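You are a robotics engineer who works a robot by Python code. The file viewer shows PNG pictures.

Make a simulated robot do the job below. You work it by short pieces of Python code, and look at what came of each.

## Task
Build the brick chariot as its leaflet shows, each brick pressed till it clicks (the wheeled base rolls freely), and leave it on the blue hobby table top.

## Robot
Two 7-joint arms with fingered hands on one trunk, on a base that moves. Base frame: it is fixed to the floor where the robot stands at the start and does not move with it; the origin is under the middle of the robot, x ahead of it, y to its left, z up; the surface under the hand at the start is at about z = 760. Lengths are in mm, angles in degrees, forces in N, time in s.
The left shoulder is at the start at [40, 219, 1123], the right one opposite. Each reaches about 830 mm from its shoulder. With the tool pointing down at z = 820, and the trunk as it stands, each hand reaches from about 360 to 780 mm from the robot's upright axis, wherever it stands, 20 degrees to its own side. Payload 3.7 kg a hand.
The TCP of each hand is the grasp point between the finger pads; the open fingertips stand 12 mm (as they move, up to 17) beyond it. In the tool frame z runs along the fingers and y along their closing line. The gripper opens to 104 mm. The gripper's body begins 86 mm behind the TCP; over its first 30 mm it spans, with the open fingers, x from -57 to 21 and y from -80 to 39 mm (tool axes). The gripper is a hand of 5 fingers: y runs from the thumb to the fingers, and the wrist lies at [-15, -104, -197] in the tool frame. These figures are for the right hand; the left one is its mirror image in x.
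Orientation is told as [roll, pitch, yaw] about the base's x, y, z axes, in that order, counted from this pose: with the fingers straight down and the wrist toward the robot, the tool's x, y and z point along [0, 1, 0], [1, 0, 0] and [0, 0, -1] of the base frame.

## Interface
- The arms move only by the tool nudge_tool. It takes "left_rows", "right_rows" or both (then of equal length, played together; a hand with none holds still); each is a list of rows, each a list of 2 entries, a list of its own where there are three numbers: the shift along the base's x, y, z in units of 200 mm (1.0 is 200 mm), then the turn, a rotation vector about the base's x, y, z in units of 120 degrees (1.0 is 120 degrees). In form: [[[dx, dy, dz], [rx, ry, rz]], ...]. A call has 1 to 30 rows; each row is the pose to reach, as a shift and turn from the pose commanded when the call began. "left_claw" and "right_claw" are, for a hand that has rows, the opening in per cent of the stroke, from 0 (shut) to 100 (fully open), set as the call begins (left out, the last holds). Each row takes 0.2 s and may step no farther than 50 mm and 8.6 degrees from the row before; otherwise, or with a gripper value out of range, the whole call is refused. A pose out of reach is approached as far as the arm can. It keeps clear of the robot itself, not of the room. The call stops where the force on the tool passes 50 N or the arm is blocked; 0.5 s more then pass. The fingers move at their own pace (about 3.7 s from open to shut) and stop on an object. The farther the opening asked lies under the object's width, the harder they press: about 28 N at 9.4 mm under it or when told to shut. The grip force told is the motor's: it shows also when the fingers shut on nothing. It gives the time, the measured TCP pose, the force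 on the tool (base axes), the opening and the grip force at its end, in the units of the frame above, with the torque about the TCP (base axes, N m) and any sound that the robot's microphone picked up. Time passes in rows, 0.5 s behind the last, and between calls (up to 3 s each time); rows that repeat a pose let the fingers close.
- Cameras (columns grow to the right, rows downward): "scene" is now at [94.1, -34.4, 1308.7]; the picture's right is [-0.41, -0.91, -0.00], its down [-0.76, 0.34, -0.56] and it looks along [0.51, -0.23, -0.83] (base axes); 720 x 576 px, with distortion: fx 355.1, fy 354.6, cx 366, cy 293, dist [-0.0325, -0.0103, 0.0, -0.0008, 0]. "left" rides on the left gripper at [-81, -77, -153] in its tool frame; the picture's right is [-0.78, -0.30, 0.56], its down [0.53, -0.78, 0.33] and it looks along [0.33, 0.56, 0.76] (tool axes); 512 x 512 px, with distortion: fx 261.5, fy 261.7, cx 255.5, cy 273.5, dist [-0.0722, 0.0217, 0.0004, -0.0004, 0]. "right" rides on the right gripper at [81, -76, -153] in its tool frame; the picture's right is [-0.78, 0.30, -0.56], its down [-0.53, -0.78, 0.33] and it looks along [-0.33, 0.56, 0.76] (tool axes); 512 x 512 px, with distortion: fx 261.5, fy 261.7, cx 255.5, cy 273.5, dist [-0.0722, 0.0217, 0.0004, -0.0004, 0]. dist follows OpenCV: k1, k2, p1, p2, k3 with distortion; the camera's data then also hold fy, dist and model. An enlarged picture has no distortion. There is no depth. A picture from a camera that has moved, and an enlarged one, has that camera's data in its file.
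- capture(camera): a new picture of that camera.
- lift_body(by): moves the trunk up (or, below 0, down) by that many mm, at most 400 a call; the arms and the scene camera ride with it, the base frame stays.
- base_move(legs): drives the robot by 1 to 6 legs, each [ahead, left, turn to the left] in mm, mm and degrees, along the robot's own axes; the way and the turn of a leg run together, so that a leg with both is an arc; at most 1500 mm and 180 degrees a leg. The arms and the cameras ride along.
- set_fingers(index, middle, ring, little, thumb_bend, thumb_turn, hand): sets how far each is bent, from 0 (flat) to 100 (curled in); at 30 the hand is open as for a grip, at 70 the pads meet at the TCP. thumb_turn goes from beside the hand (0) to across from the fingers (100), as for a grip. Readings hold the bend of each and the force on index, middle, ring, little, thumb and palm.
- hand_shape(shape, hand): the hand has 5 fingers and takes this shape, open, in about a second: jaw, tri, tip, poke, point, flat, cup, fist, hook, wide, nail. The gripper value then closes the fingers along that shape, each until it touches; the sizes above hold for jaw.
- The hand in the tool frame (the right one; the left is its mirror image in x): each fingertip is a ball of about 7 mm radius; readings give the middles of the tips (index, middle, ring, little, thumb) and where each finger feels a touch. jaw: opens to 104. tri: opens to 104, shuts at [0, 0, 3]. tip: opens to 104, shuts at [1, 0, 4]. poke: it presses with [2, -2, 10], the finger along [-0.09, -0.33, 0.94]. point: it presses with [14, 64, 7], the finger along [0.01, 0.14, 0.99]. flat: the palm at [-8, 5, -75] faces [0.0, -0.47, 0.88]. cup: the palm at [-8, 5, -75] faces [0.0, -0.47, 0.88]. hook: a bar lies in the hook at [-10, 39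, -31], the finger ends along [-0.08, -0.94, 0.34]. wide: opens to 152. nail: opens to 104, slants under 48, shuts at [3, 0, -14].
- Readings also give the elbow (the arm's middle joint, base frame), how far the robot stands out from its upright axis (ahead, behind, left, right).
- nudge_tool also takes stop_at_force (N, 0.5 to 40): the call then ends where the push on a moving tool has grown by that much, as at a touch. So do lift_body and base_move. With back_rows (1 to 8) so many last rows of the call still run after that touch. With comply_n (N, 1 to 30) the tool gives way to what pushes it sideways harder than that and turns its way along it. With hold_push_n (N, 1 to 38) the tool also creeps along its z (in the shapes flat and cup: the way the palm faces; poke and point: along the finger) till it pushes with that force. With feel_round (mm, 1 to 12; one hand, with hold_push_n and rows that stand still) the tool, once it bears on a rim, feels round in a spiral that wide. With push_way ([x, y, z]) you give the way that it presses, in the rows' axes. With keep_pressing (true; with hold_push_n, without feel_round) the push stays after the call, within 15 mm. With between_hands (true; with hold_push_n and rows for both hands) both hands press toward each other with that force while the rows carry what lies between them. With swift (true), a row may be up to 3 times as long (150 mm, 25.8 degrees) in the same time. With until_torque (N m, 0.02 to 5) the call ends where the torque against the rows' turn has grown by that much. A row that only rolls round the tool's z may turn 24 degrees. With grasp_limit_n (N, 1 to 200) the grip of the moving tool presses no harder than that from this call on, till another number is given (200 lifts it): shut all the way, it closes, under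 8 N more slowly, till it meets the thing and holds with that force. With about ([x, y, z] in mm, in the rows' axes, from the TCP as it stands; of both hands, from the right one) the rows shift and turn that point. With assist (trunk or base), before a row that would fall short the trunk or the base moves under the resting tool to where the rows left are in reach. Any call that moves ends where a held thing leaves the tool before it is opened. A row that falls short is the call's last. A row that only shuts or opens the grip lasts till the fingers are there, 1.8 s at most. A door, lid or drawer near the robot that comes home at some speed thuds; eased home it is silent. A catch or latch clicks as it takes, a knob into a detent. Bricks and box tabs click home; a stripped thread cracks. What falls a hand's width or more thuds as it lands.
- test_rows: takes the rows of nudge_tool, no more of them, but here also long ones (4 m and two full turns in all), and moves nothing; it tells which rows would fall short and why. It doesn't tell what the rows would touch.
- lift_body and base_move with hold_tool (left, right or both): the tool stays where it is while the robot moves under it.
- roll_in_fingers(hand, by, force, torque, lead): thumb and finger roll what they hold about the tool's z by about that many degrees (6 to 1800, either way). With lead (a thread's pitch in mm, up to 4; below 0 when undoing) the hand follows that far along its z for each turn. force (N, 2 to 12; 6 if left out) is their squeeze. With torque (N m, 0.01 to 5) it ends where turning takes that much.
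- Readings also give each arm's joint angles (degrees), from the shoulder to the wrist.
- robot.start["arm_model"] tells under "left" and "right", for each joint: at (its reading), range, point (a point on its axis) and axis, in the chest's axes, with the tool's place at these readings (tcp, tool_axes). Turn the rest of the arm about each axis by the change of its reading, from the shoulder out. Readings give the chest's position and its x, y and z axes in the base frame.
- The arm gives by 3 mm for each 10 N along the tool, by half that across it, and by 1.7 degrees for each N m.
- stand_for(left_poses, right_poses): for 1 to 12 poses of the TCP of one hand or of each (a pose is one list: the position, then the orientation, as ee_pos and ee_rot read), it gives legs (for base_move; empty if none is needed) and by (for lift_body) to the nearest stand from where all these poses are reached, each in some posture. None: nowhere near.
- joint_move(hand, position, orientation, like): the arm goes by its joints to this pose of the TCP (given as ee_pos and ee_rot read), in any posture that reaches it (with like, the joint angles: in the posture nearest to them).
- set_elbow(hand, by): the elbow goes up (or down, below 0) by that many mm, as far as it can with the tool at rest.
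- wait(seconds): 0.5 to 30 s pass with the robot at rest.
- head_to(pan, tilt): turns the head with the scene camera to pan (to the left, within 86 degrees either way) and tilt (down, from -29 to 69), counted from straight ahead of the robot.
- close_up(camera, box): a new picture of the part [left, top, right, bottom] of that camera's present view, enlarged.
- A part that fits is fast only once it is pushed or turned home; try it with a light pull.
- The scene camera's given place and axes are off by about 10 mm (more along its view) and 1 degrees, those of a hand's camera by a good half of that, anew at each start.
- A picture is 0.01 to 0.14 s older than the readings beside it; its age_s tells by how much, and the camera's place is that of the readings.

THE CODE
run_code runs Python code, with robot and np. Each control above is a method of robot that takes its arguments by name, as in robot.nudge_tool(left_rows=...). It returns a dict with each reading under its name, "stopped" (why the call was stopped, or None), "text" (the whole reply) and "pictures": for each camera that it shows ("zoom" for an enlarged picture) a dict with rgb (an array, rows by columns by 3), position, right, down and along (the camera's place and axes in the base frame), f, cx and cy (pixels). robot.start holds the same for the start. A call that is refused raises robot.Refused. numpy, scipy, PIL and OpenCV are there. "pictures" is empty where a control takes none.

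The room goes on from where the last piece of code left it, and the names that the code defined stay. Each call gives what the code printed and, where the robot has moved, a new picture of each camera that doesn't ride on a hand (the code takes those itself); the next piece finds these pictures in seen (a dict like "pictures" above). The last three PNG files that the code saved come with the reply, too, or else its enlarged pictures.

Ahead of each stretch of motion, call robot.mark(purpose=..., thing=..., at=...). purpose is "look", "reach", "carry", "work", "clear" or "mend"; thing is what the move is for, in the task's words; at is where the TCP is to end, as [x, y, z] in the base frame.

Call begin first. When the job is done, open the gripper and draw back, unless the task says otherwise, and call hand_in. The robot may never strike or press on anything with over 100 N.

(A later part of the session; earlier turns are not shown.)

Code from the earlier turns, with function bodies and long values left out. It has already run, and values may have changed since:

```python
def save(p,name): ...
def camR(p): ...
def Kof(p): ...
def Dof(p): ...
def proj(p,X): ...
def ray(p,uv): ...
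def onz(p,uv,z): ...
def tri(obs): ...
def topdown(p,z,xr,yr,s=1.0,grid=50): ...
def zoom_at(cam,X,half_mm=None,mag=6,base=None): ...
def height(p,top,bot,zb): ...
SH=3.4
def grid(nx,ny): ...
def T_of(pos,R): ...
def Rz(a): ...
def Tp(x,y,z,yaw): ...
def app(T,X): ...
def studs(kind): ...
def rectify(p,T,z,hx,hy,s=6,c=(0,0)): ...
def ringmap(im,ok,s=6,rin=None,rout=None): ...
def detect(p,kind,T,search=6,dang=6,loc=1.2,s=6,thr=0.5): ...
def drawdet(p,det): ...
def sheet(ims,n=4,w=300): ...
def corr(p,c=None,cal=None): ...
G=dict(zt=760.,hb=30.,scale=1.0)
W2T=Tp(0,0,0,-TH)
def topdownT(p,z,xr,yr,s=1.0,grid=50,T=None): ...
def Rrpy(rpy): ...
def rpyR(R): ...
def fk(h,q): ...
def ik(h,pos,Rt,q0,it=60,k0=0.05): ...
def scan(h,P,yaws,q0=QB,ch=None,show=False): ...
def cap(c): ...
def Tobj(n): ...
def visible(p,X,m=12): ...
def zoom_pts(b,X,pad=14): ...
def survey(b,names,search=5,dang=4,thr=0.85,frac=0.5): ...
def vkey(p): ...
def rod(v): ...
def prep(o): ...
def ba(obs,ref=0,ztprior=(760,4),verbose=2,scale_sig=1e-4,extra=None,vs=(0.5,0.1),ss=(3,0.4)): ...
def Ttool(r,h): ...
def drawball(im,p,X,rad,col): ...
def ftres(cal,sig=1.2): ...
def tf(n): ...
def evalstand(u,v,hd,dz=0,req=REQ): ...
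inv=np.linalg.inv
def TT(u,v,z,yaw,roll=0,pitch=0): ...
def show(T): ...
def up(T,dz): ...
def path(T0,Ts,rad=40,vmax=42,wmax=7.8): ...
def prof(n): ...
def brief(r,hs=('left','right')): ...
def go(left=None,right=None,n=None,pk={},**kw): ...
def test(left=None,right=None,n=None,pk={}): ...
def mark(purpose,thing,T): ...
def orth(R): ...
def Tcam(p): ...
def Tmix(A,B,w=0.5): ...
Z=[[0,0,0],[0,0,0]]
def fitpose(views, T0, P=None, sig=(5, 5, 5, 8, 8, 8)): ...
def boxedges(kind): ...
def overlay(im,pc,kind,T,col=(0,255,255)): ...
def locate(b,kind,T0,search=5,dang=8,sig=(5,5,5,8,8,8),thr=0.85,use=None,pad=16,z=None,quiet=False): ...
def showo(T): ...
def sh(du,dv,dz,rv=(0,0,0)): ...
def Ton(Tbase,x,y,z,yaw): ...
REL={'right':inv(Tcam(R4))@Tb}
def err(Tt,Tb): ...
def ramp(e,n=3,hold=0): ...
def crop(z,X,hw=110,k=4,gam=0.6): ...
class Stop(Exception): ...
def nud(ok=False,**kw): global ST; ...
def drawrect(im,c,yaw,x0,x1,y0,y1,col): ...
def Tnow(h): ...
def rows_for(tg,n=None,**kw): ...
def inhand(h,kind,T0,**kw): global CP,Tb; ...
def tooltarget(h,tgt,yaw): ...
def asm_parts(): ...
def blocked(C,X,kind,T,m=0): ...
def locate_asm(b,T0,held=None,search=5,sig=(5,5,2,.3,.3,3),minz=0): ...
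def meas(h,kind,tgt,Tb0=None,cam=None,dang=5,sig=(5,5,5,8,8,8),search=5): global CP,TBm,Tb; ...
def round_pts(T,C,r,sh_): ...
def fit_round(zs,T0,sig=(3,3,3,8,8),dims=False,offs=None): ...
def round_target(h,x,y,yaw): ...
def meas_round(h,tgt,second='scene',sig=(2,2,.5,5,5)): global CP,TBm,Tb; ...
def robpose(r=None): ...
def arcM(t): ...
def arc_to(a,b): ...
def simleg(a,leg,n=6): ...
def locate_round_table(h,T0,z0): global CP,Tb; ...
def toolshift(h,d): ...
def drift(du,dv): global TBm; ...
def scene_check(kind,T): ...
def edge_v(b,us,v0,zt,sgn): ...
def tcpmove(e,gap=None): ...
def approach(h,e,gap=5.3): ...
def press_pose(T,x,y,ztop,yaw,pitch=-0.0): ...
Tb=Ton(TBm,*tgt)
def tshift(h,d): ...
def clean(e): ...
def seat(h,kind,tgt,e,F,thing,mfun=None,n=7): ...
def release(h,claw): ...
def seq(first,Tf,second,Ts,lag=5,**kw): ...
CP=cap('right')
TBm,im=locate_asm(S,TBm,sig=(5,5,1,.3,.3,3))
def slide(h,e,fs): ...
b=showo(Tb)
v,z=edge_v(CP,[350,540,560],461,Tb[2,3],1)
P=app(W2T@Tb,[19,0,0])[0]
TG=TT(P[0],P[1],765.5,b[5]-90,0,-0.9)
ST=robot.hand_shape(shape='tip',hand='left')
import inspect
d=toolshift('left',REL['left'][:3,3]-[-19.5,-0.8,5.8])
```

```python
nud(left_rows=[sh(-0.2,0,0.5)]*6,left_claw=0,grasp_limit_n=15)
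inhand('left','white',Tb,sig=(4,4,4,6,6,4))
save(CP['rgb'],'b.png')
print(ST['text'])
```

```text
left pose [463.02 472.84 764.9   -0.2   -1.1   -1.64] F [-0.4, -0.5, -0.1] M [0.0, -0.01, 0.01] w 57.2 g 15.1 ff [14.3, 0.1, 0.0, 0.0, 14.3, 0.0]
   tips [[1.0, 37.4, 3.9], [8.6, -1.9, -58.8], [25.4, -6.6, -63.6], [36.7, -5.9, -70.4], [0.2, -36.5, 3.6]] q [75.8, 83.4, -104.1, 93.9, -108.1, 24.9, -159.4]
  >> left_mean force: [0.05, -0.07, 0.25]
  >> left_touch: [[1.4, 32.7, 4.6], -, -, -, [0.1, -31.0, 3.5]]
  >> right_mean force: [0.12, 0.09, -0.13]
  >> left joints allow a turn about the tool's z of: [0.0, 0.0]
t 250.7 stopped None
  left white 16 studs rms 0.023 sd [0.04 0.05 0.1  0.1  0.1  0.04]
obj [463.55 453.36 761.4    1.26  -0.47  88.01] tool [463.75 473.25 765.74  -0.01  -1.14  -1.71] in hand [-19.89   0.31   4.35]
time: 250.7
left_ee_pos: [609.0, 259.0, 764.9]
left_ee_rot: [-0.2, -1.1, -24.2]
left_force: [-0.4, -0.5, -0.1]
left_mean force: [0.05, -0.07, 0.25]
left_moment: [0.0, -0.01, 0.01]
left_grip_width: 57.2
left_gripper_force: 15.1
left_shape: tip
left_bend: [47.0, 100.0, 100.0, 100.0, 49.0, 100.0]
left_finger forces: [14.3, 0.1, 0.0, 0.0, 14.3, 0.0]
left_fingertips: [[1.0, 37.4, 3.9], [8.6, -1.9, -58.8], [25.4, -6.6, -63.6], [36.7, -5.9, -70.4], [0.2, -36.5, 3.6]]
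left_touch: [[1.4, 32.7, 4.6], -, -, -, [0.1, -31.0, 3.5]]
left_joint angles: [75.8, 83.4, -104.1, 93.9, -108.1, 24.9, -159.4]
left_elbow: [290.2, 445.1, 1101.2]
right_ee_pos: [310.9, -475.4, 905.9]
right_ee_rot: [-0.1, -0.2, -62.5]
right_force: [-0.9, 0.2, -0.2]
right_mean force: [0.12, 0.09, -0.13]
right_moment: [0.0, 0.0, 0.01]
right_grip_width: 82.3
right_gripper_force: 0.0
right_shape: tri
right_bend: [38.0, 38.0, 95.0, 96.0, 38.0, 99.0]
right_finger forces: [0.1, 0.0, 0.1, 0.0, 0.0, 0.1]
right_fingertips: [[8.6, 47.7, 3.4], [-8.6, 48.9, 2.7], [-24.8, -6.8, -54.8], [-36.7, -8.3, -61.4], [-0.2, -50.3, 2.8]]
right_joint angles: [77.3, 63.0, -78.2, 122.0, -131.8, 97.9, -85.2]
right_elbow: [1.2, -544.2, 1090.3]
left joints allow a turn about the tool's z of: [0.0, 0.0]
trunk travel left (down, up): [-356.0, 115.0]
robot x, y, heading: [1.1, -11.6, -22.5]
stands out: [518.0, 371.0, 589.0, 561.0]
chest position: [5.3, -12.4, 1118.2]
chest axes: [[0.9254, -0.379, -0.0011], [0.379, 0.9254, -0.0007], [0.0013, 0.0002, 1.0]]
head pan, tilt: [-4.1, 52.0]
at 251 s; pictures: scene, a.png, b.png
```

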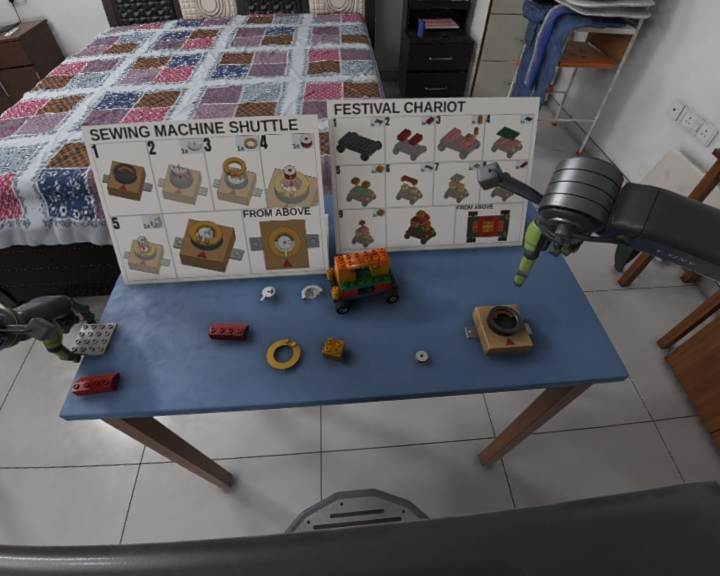

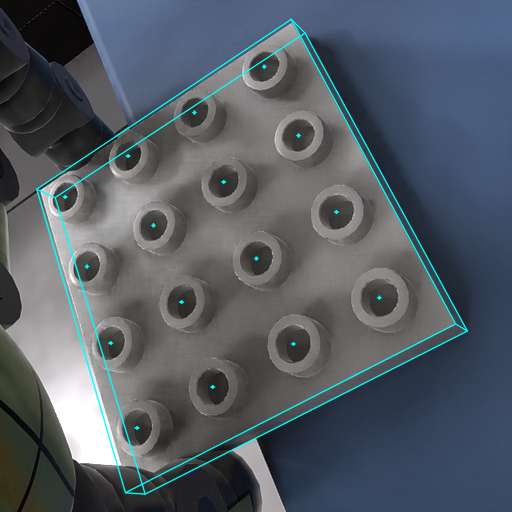

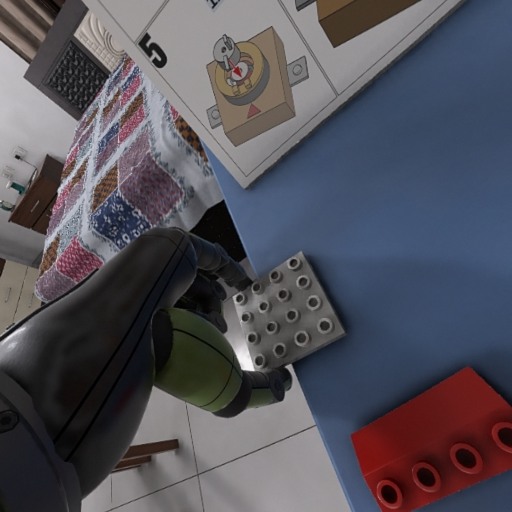

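```python
tgt,Tt=tooltarget('left',(0,0,64.0,0,(0,90,180,270)),10);print(tgt,show(Tt))
s=show(Tnow('left'));print(s)
W1=TT(s[0],s[1],790,s[5],s[3],s[4]);W2=TT(s[0]+3,s[1]-30,806,s[5]+2,s[3],s[4])
test(left=[W1,W2,TT(500,150,890,8),up(Tt,28)])
mark('carry','white plate',Tt)
go(left=[W1,W2],pk=dict(vmax=14,rad=12),n=6)
inhand('left','white',Tcam(cap('left'))@REL['left'],sig=(4,4,4,8,8,4))
```

```text
(0, 0, 64.0, 0) [537.72 -29.2  860.6   -1.27  -0.65  10.79]
[463.38 473.05 765.32  -0.11  -1.12  -1.67]
16 rows
every row is in reach
left fingertips at the last pose, as now bent (base frame): [[521.0, -240.0, 885.0], [484.0, -223.0, 947.0], [483.0, -207.0, 952.0], [486.0, -195.0, 958.0], [449.0, -227.0, 885.0]]
left pose [465.85 441.53 805.4    0.1   -1.     0.26] F [-0.6, 0.2, 0.7] M [0.03, -0.02, -0.02] w 57.2 g 15.3 ff [14.3, 0.1, 0.0, 0.0, 14.3, 0.0]
   tips [[1.0, 37.4, 3.9], [8.6, -1.9, -58.8], [25.8, -4.0, -66.0], [35.8, -5.1, -70.8], [0.2, -36.5, 3.6]] q [78.8, 84.8, -100.0, 102.3, -116.1, 34.7, -148.4]
  >> left_touch: [[0.6, 32.8, 4.5], -, -, -, [-0.7, -31.1, 3.3]]
  >> left joints allow a turn about the tool's z of: [0.0, -340.0]
t 252.4 stopped None
  left white 16 studs rms 0.022 sd [0.04 0.05 0.11 0.1  0.1  0.04]
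obj [468.48 421.94 799.47   2.7   -0.15  89.97] tool [468.04 441.79 804.27   0.07  -0.94   0.14] in hand [-19.86   0.31   4.78]
at 252 s; pictures: scene, a.png
```

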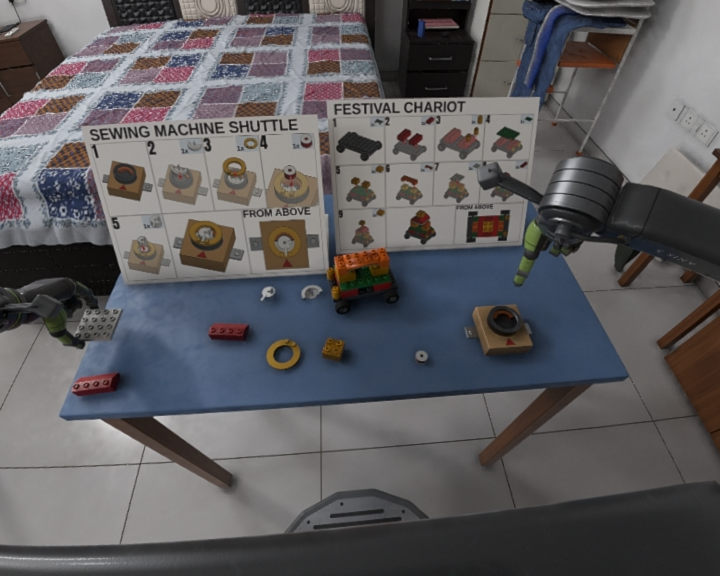

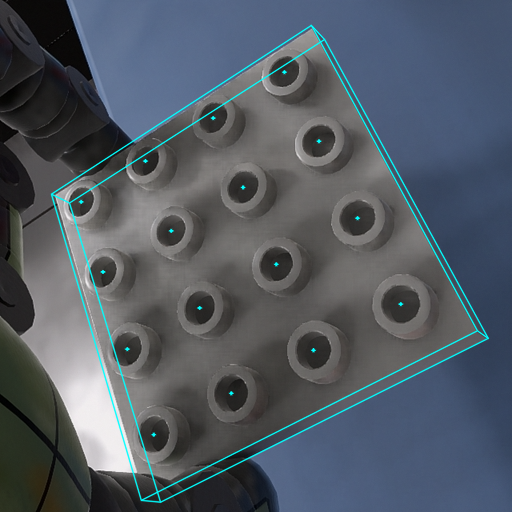

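```python
tgt,Tt=tooltarget('left',(0,0,64.0,0,(0,90,180,270)),10);print(tgt,show(Tt))
s=show(Tt)
go(left=[TT(505,170,882,7),TT(s[0]-3,s[1]+30,s[2]+26,s[5],s[3],s[4]),up(Tt,16)],pk=dict(vmax=34,rad=40))
inhand('left','white',Tcam(cap('left'))@REL['left'],sig=(4,4,4,8,8,4))
e=meas('left','white',tgt)
save(CP['rgb'],'b.png')
```

```text
(0, 0, 64.0, 0) [537.73 -29.12 860.55  -2.61  -0.71  10.7 ]
left pose [536.85 -28.83 876.2   -2.6   -0.9   11.06] F [0.3, -0.3, 0.5] M [0.0, -0.05, 0.02] w 57.0 g 15.4 ff [14.3, 0.0, 0.0, 0.1, 14.4, 0.1]
   tips [[1.0, 37.4, 3.9], [8.6, -1.9, -58.8], [25.8, -4.0, -66.0], [35.8, -5.1, -70.8], [0.2, -36.5, 3.6]] q [85.9, 12.9, -93.5, 93.9, -132.6, 85.7, -84.3]
  >> left_touch: [[0.7, 32.5, 3.7], -, -, -, [0.1, -30.5, 3.2]]
  >> left joints allow a turn about the tool's z of: [60.0, -100.0]
t 256.8 stopped None
  left white 16 studs rms 0.03 sd [0.04 0.05 0.11 0.1  0.11 0.04]
obj [542.67 -48.18 872.56  -0.1   -0.19 100.89] tool [538.42 -28.33 876.34  -2.55  -0.95  10.81] in hand [-20.1    0.39   4.69]
  left white 16 studs rms 0.03 sd [0.04 0.05 0.11 0.1  0.11 0.04]
  left asm 8 of 13 rms 0.048 sd [0.03 0.05 0.16 0.06 0.05 0.04]
ERR [ -0.09  -0.52 -17.07   0.24   0.28  -0.43] base [542.55 -48.34 759.67   0.18   0.06 100.46] in hand [[-20.06   0.46   4.8 ]] tool [538.42 -28.33 876.34  -2.55  -0.95  10.81]
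at 257 s; pictures: scene, a.png, b.png
```

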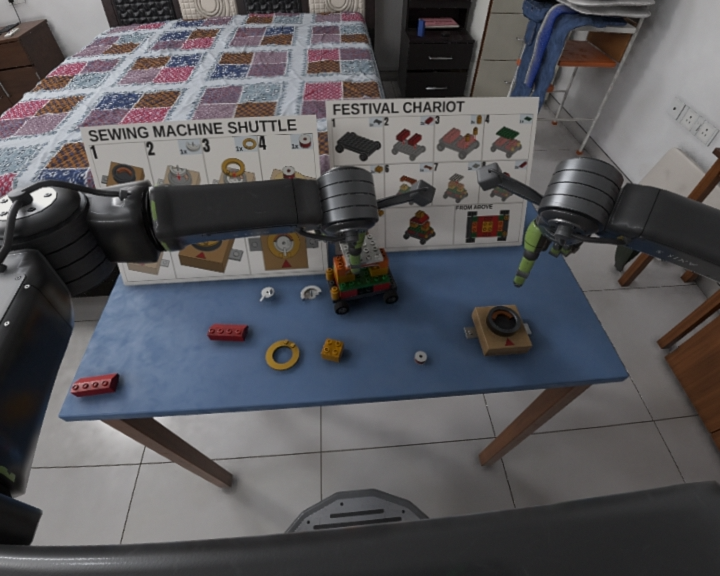

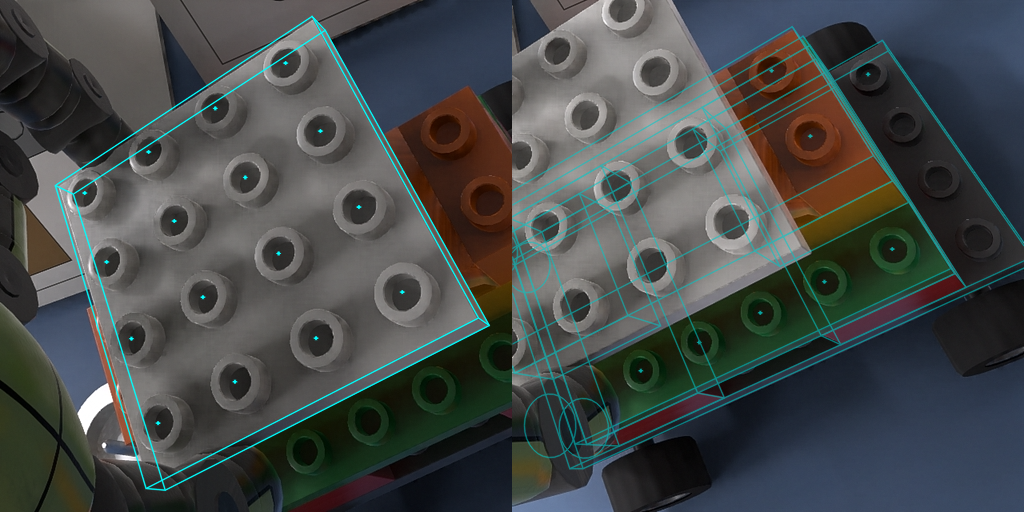

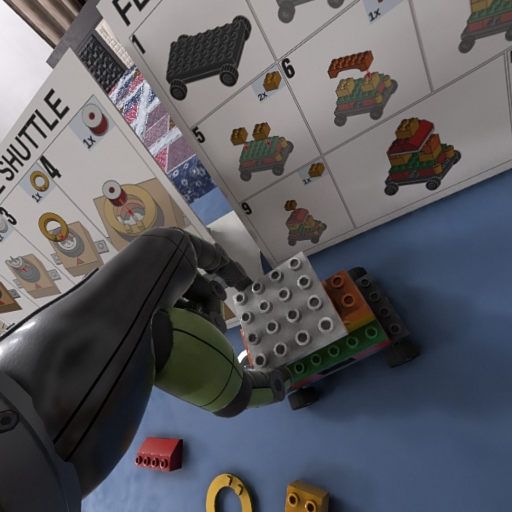

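```python
r=cap('right');save(r['rgb'],'c.png')
z=robot.close_up(camera='left',box=[365,100,480,215])['pictures']['zoom'];
z2=robot.close_up(camera='left',box=[250,160,350,260])['pictures']['zoom'];
save(np.hstack([z['rgb'],z2['rgb']]),'a.png')
z=robot.close_up(camera='scene',box=[390,195,520,260])['pictures']['zoom'];save(z['rgb'],'b.png')
```

```text
at 257 s; pictures: c.png, a.png, b.png
```

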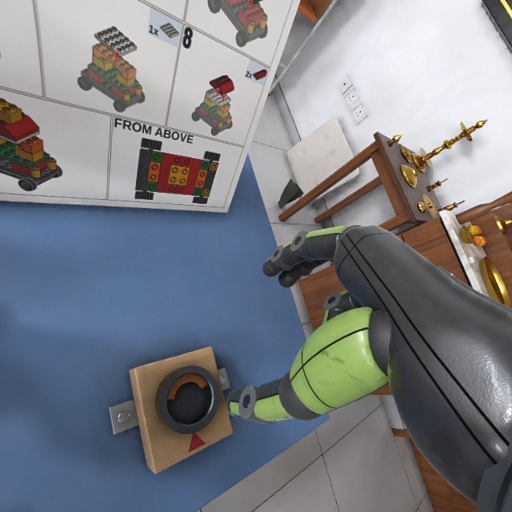

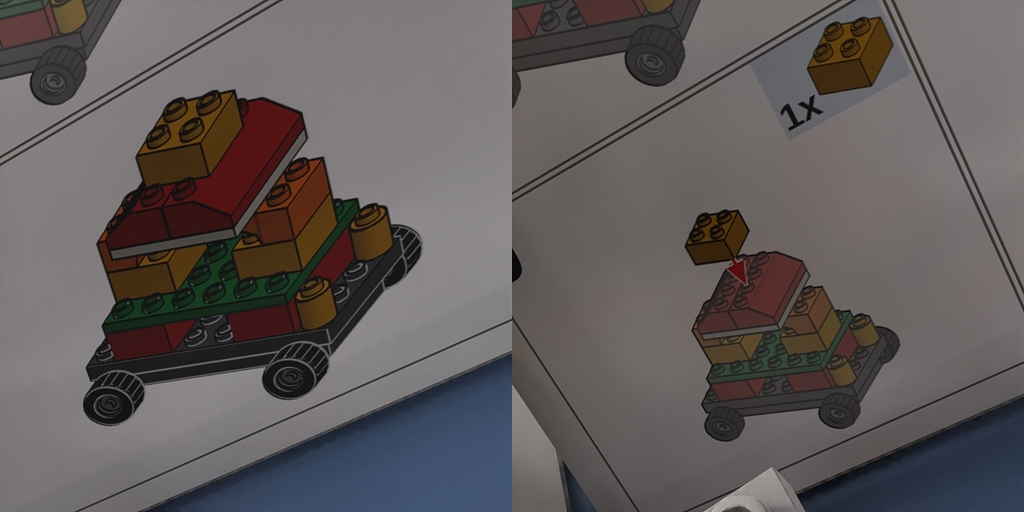

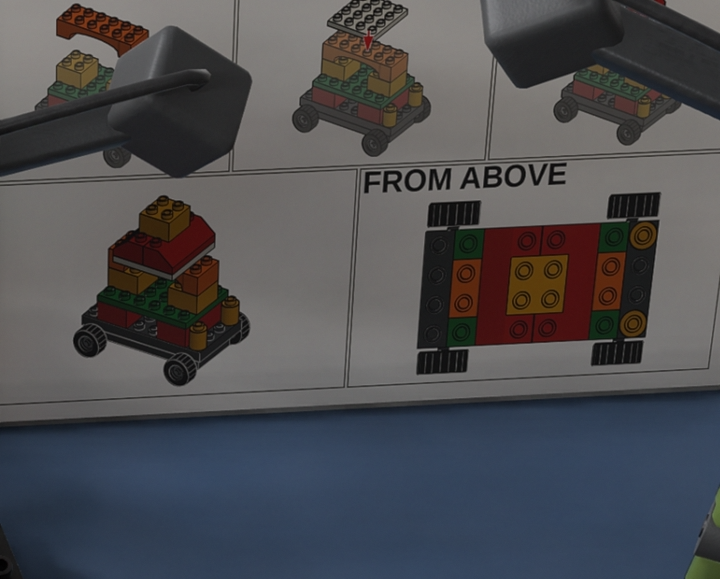

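```python
e=seat('left','white',tgt,e,8,'white plate',n=4)
print(ST['text'][:900])
```

```text
left pose [537.36 -27.97 865.3   -2.5   -0.8   10.36] F [-0.1, 0.2, 0.3] M [0.01, 0.02, 0.01] w 56.4 g 14.8 ff [14.9, 0.0, 0.0, 0.0, 14.9, 0.1]
   tips [[1.0, 37.4, 3.9], [8.6, -1.9, -58.8], [25.8, -4.0, -66.0], [35.8, -5.1, -70.8], [1.1, -35.2, 2.4]] q [84.9, 12.8, -94.4, 93.5, -133.6, 84.5, -84.3]
  >> left_touch: [[1.2, 33.3, 2.8], -, -, -, [1.1, -29.9, 2.8]]
  >> left joints allow a turn about the tool's z of: [60.0, -100.0]
t 257.8 stopped None
  left white 16 studs rms 0.022 sd [0.04 0.05 0.1  0.1  0.1  0.04]
  left asm 4 of 8 rms 0.013 sd [0.03 0.11 0.27 0.06 0.06 0.08]
ERR [ 0.17 -0.48 -5.44 -0.13  0.03  0.91] base [540.67 -49.06 759.27   0.17   0.11 100.2 ] in hand [[-19.51   0.24   4.81]] tool [536.89 -29.53 864.37  -2.49  -0.85  10.23]
left pose [537.14 -28.49 865.4   -2.4   -0.8   11.26] F [0.2, 0.0, 0.6] M [0.02, 0.0, 0.01] w 56.4 g 14.8 ff [14.9, 0.0, 0.0, 0.0, 14.9, 0.1]
   tips [[1.0, 37.4, 3.9], [8.6, -1.9, -58.8], [25.8, -4.0, -66.0], [35.8, -5.1, -70.8], [1.1, -35.2, 2.4]] q [84.9, 12.4, -94.3, 93.1, -133.4, 85.2, -83.7]
  >> left_touch: [[0.8, 32.7, 3.6], -, -, -, [1.4, -29.8, 2.8]]
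  >> left joints allow a turn about the tool's z of: [70.0, -90.0]
t 258.4 stopped None
  left white 16 studs rms 0.028 sd [0.04 0.05 0.11 0.1  0.1  0.04]
  left asm 8 of 13 rms 0.036 sd [0.03 0.04 0.13 0.06 0.05 0.04]
ERR [ 0.01 -0.71 -5.76 -0.34 -0.07  0.4 ] base [542.07 -50.17 759.55   0.12   0.16 100.64] in hand [[-19.49   0.24   4.82]] tool [538.22 -30.43 865.03  -2.34  -0.75  11.17]
left pose [537.37 -29.04 855.6   -2.6   -0.9   11.46] F [-1.2, 0.5, 6.8] M [-0.01, 0.05, 0.0] w 46.4 g 14.7 ff [14.5, 3.4, 0.1, 0.0, 15.6, 0.1]
   tips [[-0.5, 28.2, 2.4], [9.2, -2.7, -58.8], [25.8, -4.0, -66.0], [35.8, -5.1, -70.8], [0.4, -31.5, 3.3]] q [83.9, 12.0, -95.1, 92.4, -134.6, 84.4, -82.8]
  >> left_mean force: [-0.51, -0.17, 2.48]
  >> left_touch: [[-3.1, 32.8, -19.2], [6.2, 25.1, -24.9], -, -, [0.0, -27.8, -2.2]]
  >> right_mean force: [-0.13, 0.06, 0.29]
  >> left joints allow a turn about the tool's z of: [70.0, -90.0]
t 259.7 stopped None
  left white 14 studs rms 0.035 sd [0.04 0.05 0.1  0.19 0.18 0.06]
  left asm 5 of 10 rms 0.057 sd [0.03 0.12 0.27 0.06 0.07 0.1 ]
ERR [ 0.14  0.69 -7.68 -3.91 18.32  2.62] base [542.94 -51.03 759.93   0.11  -0.07 100.64] in hand [[-22.19   0.79  -7.83]] tool [537.68 -30.64 854.5   -2.52  -0.97  11.55]
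time: 259.7
left_ee_pos: [485.1, -233.0, 855.6]
left_ee_rot: [-2.6, -0.9, -11.1]
left_force: [-1.2, 0.5, 6.8]
left_mean force: [-0.51, -0.17, 2.48]
left_moment: [-0.01, 0.05, 0.0]
left_grip_width: 46.4
left_gripper_force: 14.7
left_shape: tip
left_bend: [54.0, 100.0, 100.0, 100.0, 53.0, 100.0]
left_finger forces: [14.5, 3.4, 0.1, 0.0, 15.6, 0.1]
left_fingertips: [[-0.5, 28.2, 2.4], [9.2, -2.7, -58.8], [25.8, -4.0, -66.0], [35.8, -5.1, -70.8], [0.4, -31.5, 3.3]]
left_touch: [[-3.1, 32.8, -19.2], [6.2, 25.1, -24.9], -, -, [0.0, -27.8, -2.2]]
left_joint angles: [83.9, 12.0, -95.1, 92.4, -134.6, 84.4, -82.8]
left_elbow: [430.3, 99.8, 1082.8]
right_ee_pos: [311.0, -475.2, 906.0]
right_ee_rot: [0.0, -0.2, -62.5]
right_force: [-0.1, 0.1, 0.5]
right_mean force: [-0.13, 0.06, 0.29]
right_moment: [0.02, -0.01, -0.01]
right_grip_width: 82.3
right_gripper_force: 0.1
right_shape: tri
right_bend: [38.
at 260 s; pictures: scene, a.png
```

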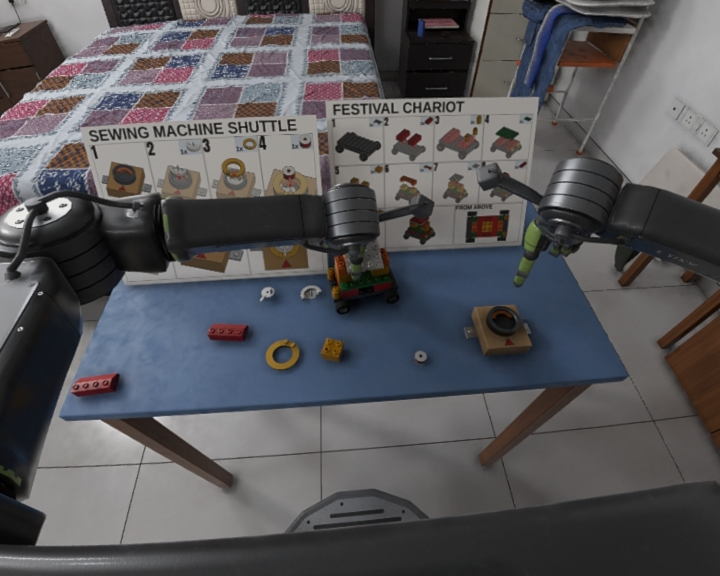

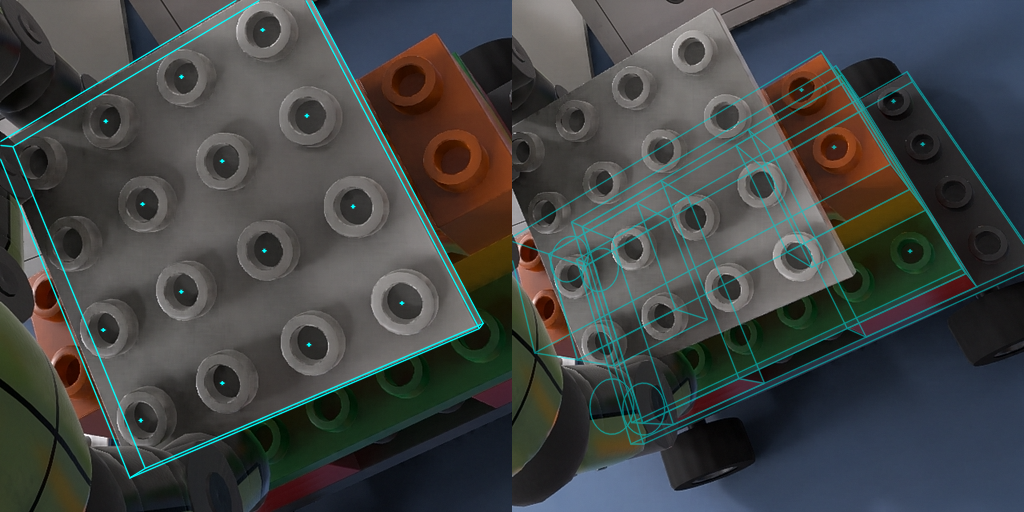

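```python
mark('mend','white plate',up(Tcam(CP),3))
nud(left_rows=[sh(0,0,1.2),sh(0,0,2.0),sh(0,0,2.4)]+[sh(0,0,2.5)]*3,left_claw=74)
e=meas('left','white',tgt,Tb0=Ton(TBm,0,0,67.2,0))
save(CP['rgb'],'b.png')
```

```text
left pose [537.02 -29.51 855.6   -2.5   -0.8   11.46] F [-0.4, 0.2, 0.1] M [0.02, 0.02, 0.0] w 79.2 g 0.1 ff [0.1, 0.1, 0.0, 0.0, 0.0, 0.0]
   tips [[0.0, 46.1, 4.1], [9.1, -3.3, -46.8], [24.9, -7.2, -55.5], [36.5, -9.5, -62.6], [-0.1, -47.5, 3.2]] q [83.9, 12.2, -95.2, 92.8, -134.5, 84.5, -82.7]
  >> left_mean force: [0.07, -0.35, -0.2]
  >> right_mean force: [-0.09, -0.06, -0.12]
  >> left joints allow a turn about the tool's z of: [70.0, -100.0]
t 261.5 stopped None
  left white 14 studs rms 0.049 sd [0.04 0.06 0.1  0.15 0.15 0.06]
  left asm 5 of 8 rms 0.025 sd [0.03 0.05 0.11 0.06 0.05 0.04]
ERR [ 0.19  0.16 -4.55 -1.02  6.04  0.02] base [541.84 -51.08 760.32   0.13   0.04 100.42] in hand [[-22.5    0.78  -4.83]] tool [536.6  -29.76 854.79  -2.42  -0.87  11.48]
at 261 s; pictures: scene, a.png, b.png
```

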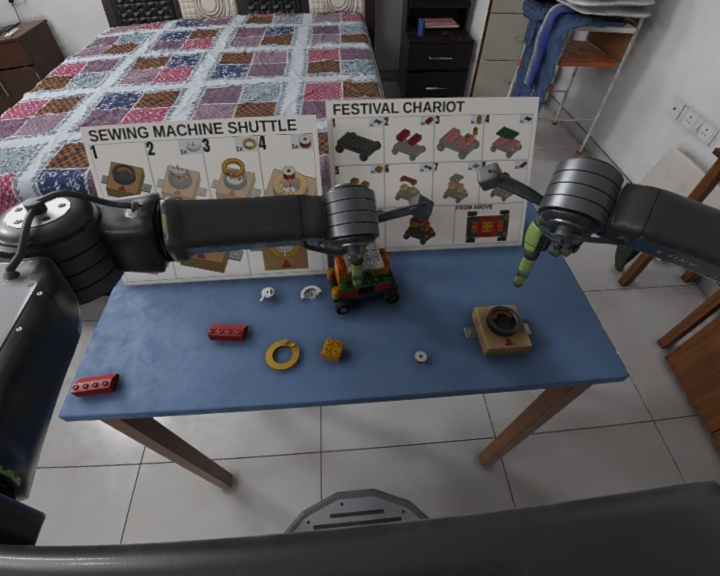

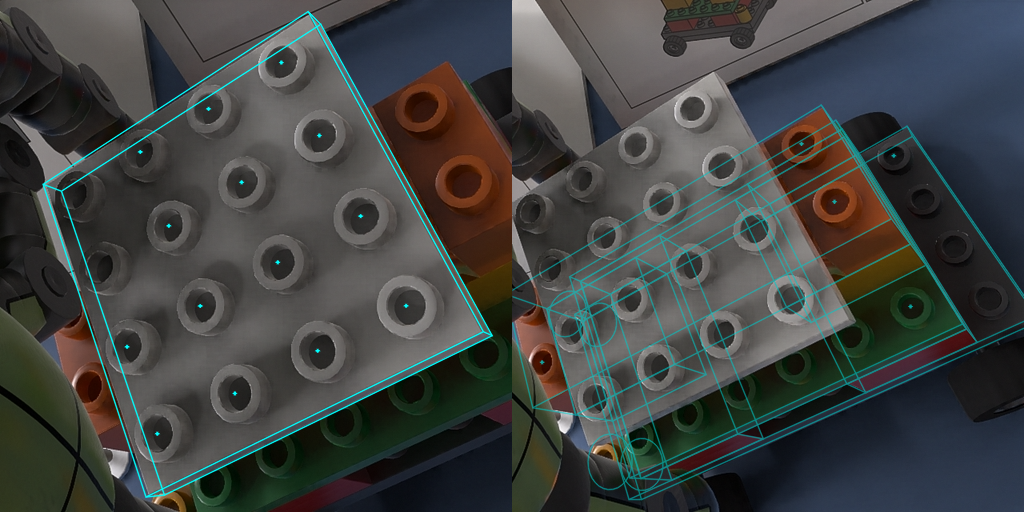

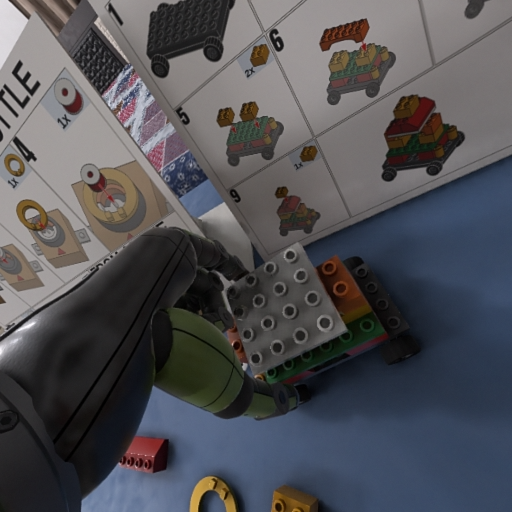

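```python
e=meas('left','white',tgt,Tb0=Tb,search=2)
z=robot.close_up(camera='left',box=[180,220,280,320])['pictures']['zoom'];
z2=robot.close_up(camera='scene',box=[320,235,410,307])['pictures']['zoom'];
save(z['rgb'],'a.png');save(z2['rgb'],'b.png')
```

```text
left white 15 studs rms 0.046 sd [0.04 0.05 0.11 0.14 0.13 0.05]
  left asm 5 of 9 rms 0.032 sd [0.03 0.05 0.11 0.06 0.05 0.04]
ERR [ 0.19  0.16 -4.59 -1.05  6.03  0.02] base [541.9  -51.13 760.28   0.09   0.01 100.41] in hand [[-22.49   0.79  -4.82]] tool [536.6  -29.76 854.79  -2.42  -0.87  11.48]
at 261 s; pictures: a.png, b.png
```

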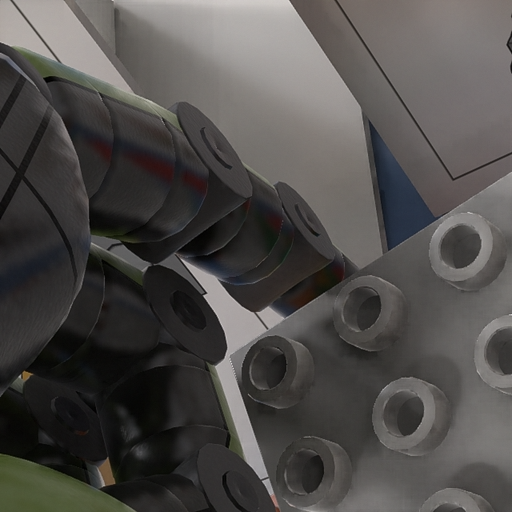

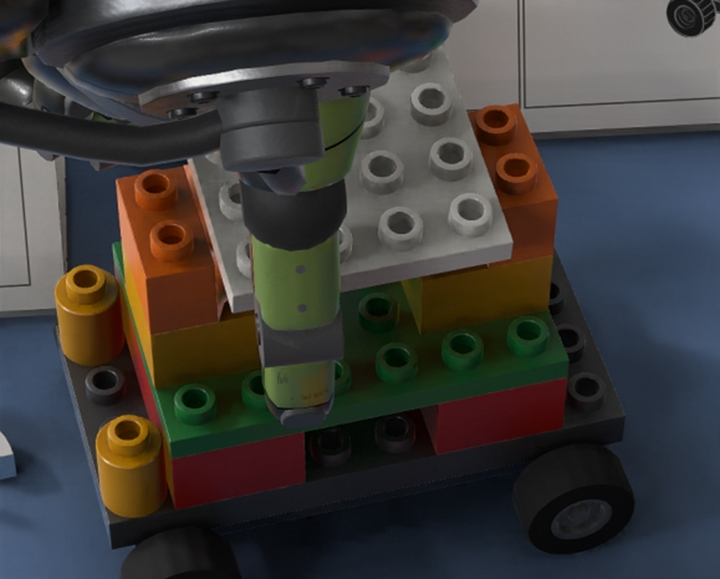

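```python
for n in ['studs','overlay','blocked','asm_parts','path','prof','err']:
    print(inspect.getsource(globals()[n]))
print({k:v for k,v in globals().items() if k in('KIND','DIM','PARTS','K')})
b=cap('scene')
ims=[]
for n in ['sl2','sl1']:
    T,im=locate(b,'slope',Tobj(n),sig=(5,5,.3,.3,.3,5),pad=30);print(n,tf(n),showo(T));ims.append(im)
save(np.hstack(ims),'a.png')
```

```text
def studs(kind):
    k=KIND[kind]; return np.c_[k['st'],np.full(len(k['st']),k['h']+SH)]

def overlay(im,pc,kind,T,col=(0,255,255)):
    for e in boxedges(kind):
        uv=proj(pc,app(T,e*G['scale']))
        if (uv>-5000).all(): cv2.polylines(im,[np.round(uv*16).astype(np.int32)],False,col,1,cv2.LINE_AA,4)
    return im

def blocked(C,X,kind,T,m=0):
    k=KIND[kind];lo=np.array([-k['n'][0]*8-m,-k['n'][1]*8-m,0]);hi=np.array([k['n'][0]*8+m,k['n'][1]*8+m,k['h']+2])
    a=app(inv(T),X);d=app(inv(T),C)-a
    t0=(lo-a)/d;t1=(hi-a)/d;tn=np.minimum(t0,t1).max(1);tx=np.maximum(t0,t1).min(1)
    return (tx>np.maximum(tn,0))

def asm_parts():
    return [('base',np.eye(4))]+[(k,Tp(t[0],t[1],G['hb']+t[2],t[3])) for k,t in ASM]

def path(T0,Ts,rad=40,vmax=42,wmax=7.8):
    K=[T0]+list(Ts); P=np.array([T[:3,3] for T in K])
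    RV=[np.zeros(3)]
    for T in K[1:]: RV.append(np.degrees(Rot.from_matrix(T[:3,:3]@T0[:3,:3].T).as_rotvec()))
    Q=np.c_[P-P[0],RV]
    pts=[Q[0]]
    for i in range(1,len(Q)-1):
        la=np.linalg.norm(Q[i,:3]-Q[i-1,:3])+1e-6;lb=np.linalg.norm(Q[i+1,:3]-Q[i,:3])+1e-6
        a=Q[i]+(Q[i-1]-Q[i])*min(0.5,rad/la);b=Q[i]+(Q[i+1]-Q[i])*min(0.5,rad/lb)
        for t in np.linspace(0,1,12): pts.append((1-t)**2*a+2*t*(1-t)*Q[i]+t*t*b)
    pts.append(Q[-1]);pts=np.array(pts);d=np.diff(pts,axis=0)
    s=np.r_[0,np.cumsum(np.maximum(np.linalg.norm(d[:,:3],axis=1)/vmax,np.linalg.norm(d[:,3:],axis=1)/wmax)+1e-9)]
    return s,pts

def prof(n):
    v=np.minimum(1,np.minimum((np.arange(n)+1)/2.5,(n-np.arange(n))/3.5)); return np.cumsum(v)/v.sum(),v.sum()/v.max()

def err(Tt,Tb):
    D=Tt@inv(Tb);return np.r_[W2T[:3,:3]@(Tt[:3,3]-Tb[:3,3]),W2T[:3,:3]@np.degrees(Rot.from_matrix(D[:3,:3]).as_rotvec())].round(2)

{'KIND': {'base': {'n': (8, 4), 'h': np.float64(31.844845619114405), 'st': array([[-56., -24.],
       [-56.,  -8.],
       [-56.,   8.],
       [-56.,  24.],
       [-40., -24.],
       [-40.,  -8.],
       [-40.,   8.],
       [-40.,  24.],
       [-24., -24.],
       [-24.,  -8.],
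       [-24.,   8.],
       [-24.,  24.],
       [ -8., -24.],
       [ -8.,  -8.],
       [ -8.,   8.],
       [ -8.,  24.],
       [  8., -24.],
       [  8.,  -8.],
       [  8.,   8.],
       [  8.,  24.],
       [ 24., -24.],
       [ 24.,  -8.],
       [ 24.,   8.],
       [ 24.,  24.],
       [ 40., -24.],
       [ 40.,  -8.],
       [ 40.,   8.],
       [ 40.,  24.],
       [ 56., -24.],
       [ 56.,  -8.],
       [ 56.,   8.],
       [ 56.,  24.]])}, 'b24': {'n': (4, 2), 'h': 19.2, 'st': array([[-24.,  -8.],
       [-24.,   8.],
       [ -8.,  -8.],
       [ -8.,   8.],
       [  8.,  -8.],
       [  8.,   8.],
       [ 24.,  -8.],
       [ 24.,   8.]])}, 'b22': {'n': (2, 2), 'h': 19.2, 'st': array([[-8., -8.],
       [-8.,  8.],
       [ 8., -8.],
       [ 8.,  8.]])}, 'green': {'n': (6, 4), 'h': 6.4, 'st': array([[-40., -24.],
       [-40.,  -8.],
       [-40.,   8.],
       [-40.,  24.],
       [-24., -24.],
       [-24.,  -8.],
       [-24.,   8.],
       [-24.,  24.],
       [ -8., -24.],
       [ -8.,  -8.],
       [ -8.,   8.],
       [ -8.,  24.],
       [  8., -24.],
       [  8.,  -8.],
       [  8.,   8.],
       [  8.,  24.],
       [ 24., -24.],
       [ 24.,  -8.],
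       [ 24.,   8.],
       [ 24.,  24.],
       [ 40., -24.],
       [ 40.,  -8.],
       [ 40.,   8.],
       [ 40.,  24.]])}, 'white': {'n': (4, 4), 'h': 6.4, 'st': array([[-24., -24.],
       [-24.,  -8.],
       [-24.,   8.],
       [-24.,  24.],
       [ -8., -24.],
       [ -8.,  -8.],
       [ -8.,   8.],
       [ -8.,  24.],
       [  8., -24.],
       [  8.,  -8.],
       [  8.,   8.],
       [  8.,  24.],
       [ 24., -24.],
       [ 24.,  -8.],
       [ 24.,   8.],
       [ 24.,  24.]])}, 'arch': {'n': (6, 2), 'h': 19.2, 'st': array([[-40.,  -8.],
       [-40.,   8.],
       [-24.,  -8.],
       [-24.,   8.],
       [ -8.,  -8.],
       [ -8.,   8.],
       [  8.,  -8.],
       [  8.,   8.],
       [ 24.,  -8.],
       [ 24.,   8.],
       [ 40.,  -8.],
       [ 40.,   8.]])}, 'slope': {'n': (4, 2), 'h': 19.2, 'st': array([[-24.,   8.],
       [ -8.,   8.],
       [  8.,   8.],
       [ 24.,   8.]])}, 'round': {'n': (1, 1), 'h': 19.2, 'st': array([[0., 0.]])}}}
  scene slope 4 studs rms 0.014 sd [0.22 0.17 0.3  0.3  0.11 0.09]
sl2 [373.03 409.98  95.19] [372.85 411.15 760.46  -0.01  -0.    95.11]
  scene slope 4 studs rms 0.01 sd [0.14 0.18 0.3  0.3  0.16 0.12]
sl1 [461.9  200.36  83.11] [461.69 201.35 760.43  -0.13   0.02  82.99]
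at 261 s; pictures: a.png
```

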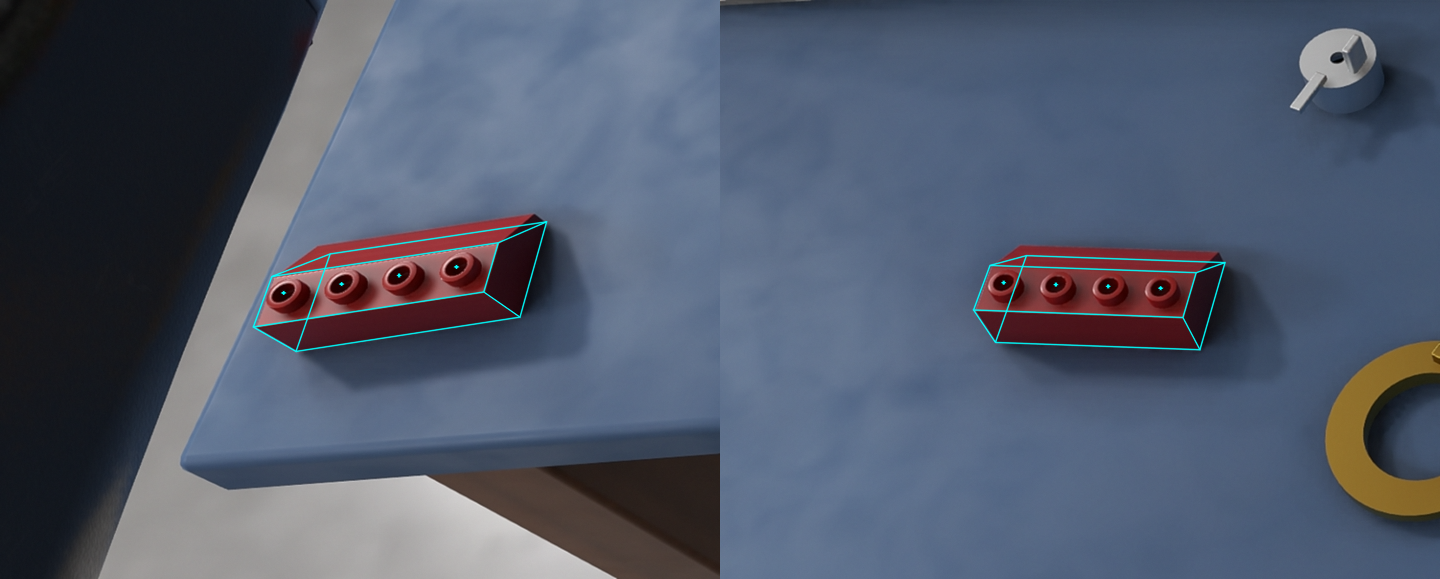

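```python
TW=Tb.copy();tgtW=tgt
L0=Tnow('left');s=show(L0)
q=tf('sl2');print(q)
GL=TT(q[0]-2,q[1]+1,760.4+14,q[2])
Tf=[up(L0,45),TT(470,180,915,40),up(GL,75),up(GL,40)]
PP=press_pose(Ton(TBm,0,0,64,0),0,-1,6.4+4.5,10.4);print(show(PP))
Ts=[TT(520,-120,915,0),up(PP,14)]
A=rows_for({'left':Tf},rad=25,vmax=38)['left_rows'];B=rows_for({'right':Ts},rad=25,vmax=34)['right_rows']
print(len(A),len(B))
B=[Z]*max(6,len(A)-len(B))+B;A=A+A[-1:]*(len(B)-len(A))
print(robot.test_rows(left_rows=A,right_rows=B)['text'])
```

```text
[373.03 409.98  95.19]
[542.9  -51.14 882.68   0.     0.    10.4 ]
17 11
every row is in reach
left fingertips at the last pose, as now bent (base frame): [[514.0, 281.0, 809.0], [490.0, 236.0, 860.0], [474.0, 238.0, 869.0], [463.0, 239.0, 875.0], [486.0, 192.0, 810.0]]
right fingertips at the last pose, as now bent (base frame): [[531.0, -255.0, 891.0], [528.0, -272.0, 892.0], [470.0, -277.0, 950.0], [466.0, -289.0, 957.0], [433.0, -243.0, 893.0]]
at 261 s; pictures: scene
```

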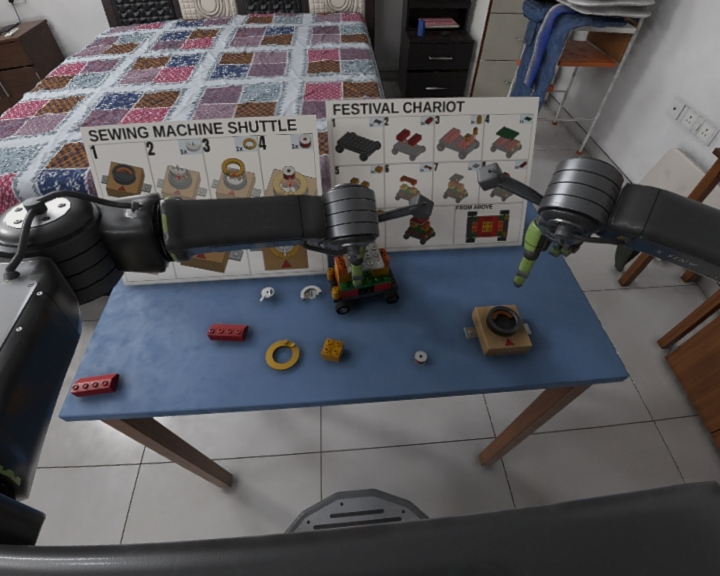

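```python
Tf[0]=up(L0,54)
mark('reach','white plate',PP)
seq('left',Tf,'right',Ts,lag=6,left_claw=80,right_claw=5,grasp_limit_n=200)
e=meas('right','white',tgtW,Tb0=TW,search=4)
save(CP['rgb'],'b.png')
```

```text
left pose [371.44 411.51 814.3    0.1   -0.3   94.96] F [-0.5, -1.5, -0.5] M [0.03, 0.02, -0.01] w 84.6 g 0.0 ff [0.0, 0.0, 0.0, 0.0, 0.0, 0.0]
   tips [[-0.4, 49.0, 4.6], [9.1, -3.3, -46.8], [25.4, -7.6, -54.6], [36.5, -9.5, -62.6], [-0.1, -50.7, 3.4]] q [87.0, 70.6, -107.8, 118.3, -122.4, 103.1, -34.9]
right pose [543.   -49.88 896.9    0.1    0.4   10.16] F [-0.4, 0.1, -0.6] M [0.02, 0.0, 0.0] w 6.4 g 0.0 ff [0.1, 0.1, 0.1, 0.0, 0.0, 0.0]
   tips [[8.6, 10.2, 4.2], [-7.5, 9.6, 3.2], [-25.2, -7.7, -56.2], [-36.7, -8.3, -61.4], [0.5, -10.8, 3.1]] q [80.4, 27.3, -81.8, 100.6, -130.4, 78.1, -115.6]
  >> left joints allow a turn about the tool's z of: [110.0, -240.0]
  >> right joints allow a turn about the tool's z of: [130.0, -40.0]
t 266.0 stopped None
  right white 9 studs rms 0.011 sd [0.07 0.04 0.14 0.2  0.19 0.06]
  right asm 7 of 9 rms 0.03 sd [0.06 0.08 0.26 0.06 0.06 0.08]
ERR [ 0.11 -0.03 -4.53 -1.35  6.08  0.05] base [542.86 -50.2  759.29   0.11   0.05 100.44] in hand [[-1.44 -2.45 36.38]] tool [545.25 -48.54 895.89   0.13   0.4   10.21]
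at 266 s; pictures: scene, a.png, b.png
```

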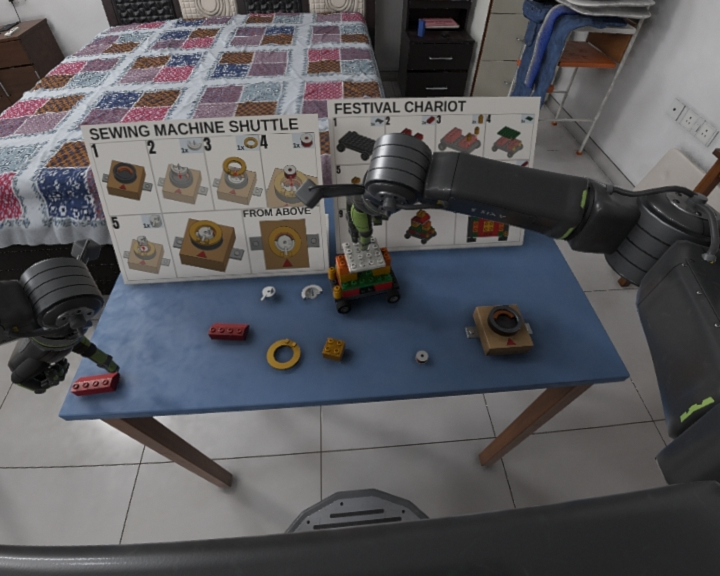

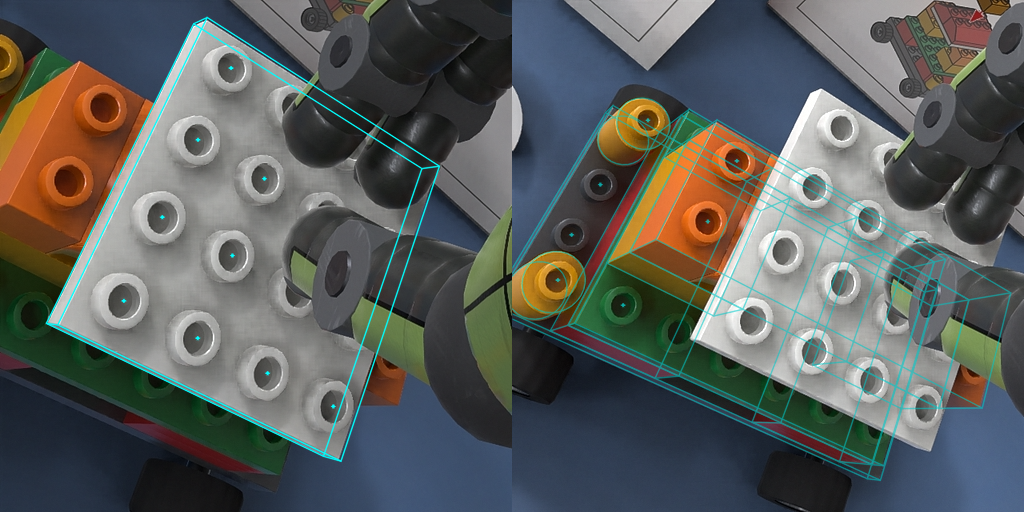

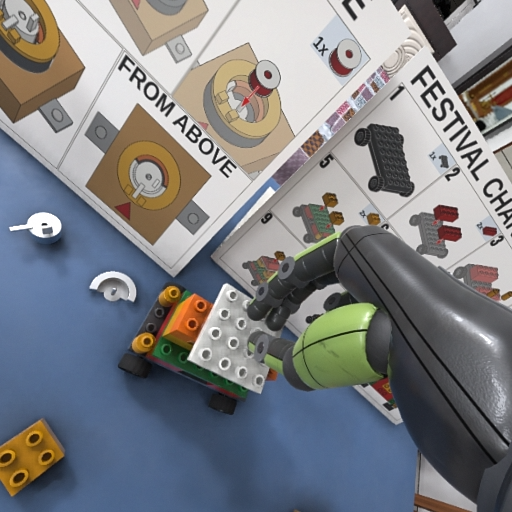

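```python
ih=app(inv(Tcam(CP)),Tb[:3,3])[0]
d=toolshift('right',ih-[0.5,-0.3,22.3]);print(d)
mark('work','white plate',up(Tcam(CP),d[2]-5))
nud(right_rows=ramp(d,3))
nud(right_rows=[sh(-0.2,0,-0.3)]*8,hold_push_n=37.5,push_way=[0,0,-1])
e=meas('right','white',tgtW,Tb0=Ton(TBm,0,0,65,0),search=3)
```

```text
[ -1.88  -2.28 -14.07]
right pose [540.08 -52.5  884.4    0.1    0.4   10.16] F [0.1, -0.1, 0.0] M [0.01, -0.01, -0.02] w 6.4 g 0.1 ff [0.1, 0.1, 0.1, 0.0, 0.0, 0.1]
   tips [[8.6, 10.2, 4.2], [-7.5, 9.6, 3.2], [-25.2, -7.7, -56.2], [-36.7, -8.3, -61.4], [0.5, -10.8, 3.1]] q [79.0, 28.0, -82.7, 101.2, -131.9, 77.0, -114.9]
  >> right joints allow a turn about the tool's z of: [130.0, -40.0]
t 266.9 stopped None
right pose [542.81 -48.12 878.     0.5   -1.8   10.36] F [-2.4, 0.9, 37.0] M [0.0, -0.25, -0.01] w 2.5 g 0.0 ff [27.0, 9.9, 0.0, 0.1, 3.2, 0.1]
   tips [[8.5, 6.7, 3.2], [-9.8, 8.2, 2.5], [-25.2, -7.7, -56.2], [-36.7, -8.3, -61.4], [0.2, -11.5, 4.3]] q [77.8, 27.9, -83.3, 100.8, -134.9, 74.8, -114.0]
  >> left_mean force: [-0.09, 0.13, -0.04]
  >> right_mean force: [0.44, -0.24, 28.3]
  >> right_touch: [[6.1, 8.3, 11.0], [-12.0, 5.5, 10.7], -, -, [-2.1, -11.1, 10.6]]
  >> right joints allow a turn about the tool's z of: [130.0, -40.0]
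t 269.0 stopped None
  right white 7 studs rms 0.023 sd [0.08 0.07 0.13 0.16 0.16 0.07]
  right asm 8 of 10 rms 0.033 sd [0.05 0.08 0.21 0.06 0.05 0.07]
ERR [ 0.31  0.11 -0.89  0.38 -2.37  0.03] base [542.55 -49.01 759.98   0.03   0.02 100.45] in hand [[ 0.34 -3.11 20.58]] tool [544.77 -49.24 877.24   0.51  -1.86  10.5 ]
at 269 s; pictures: scene, a.png
```

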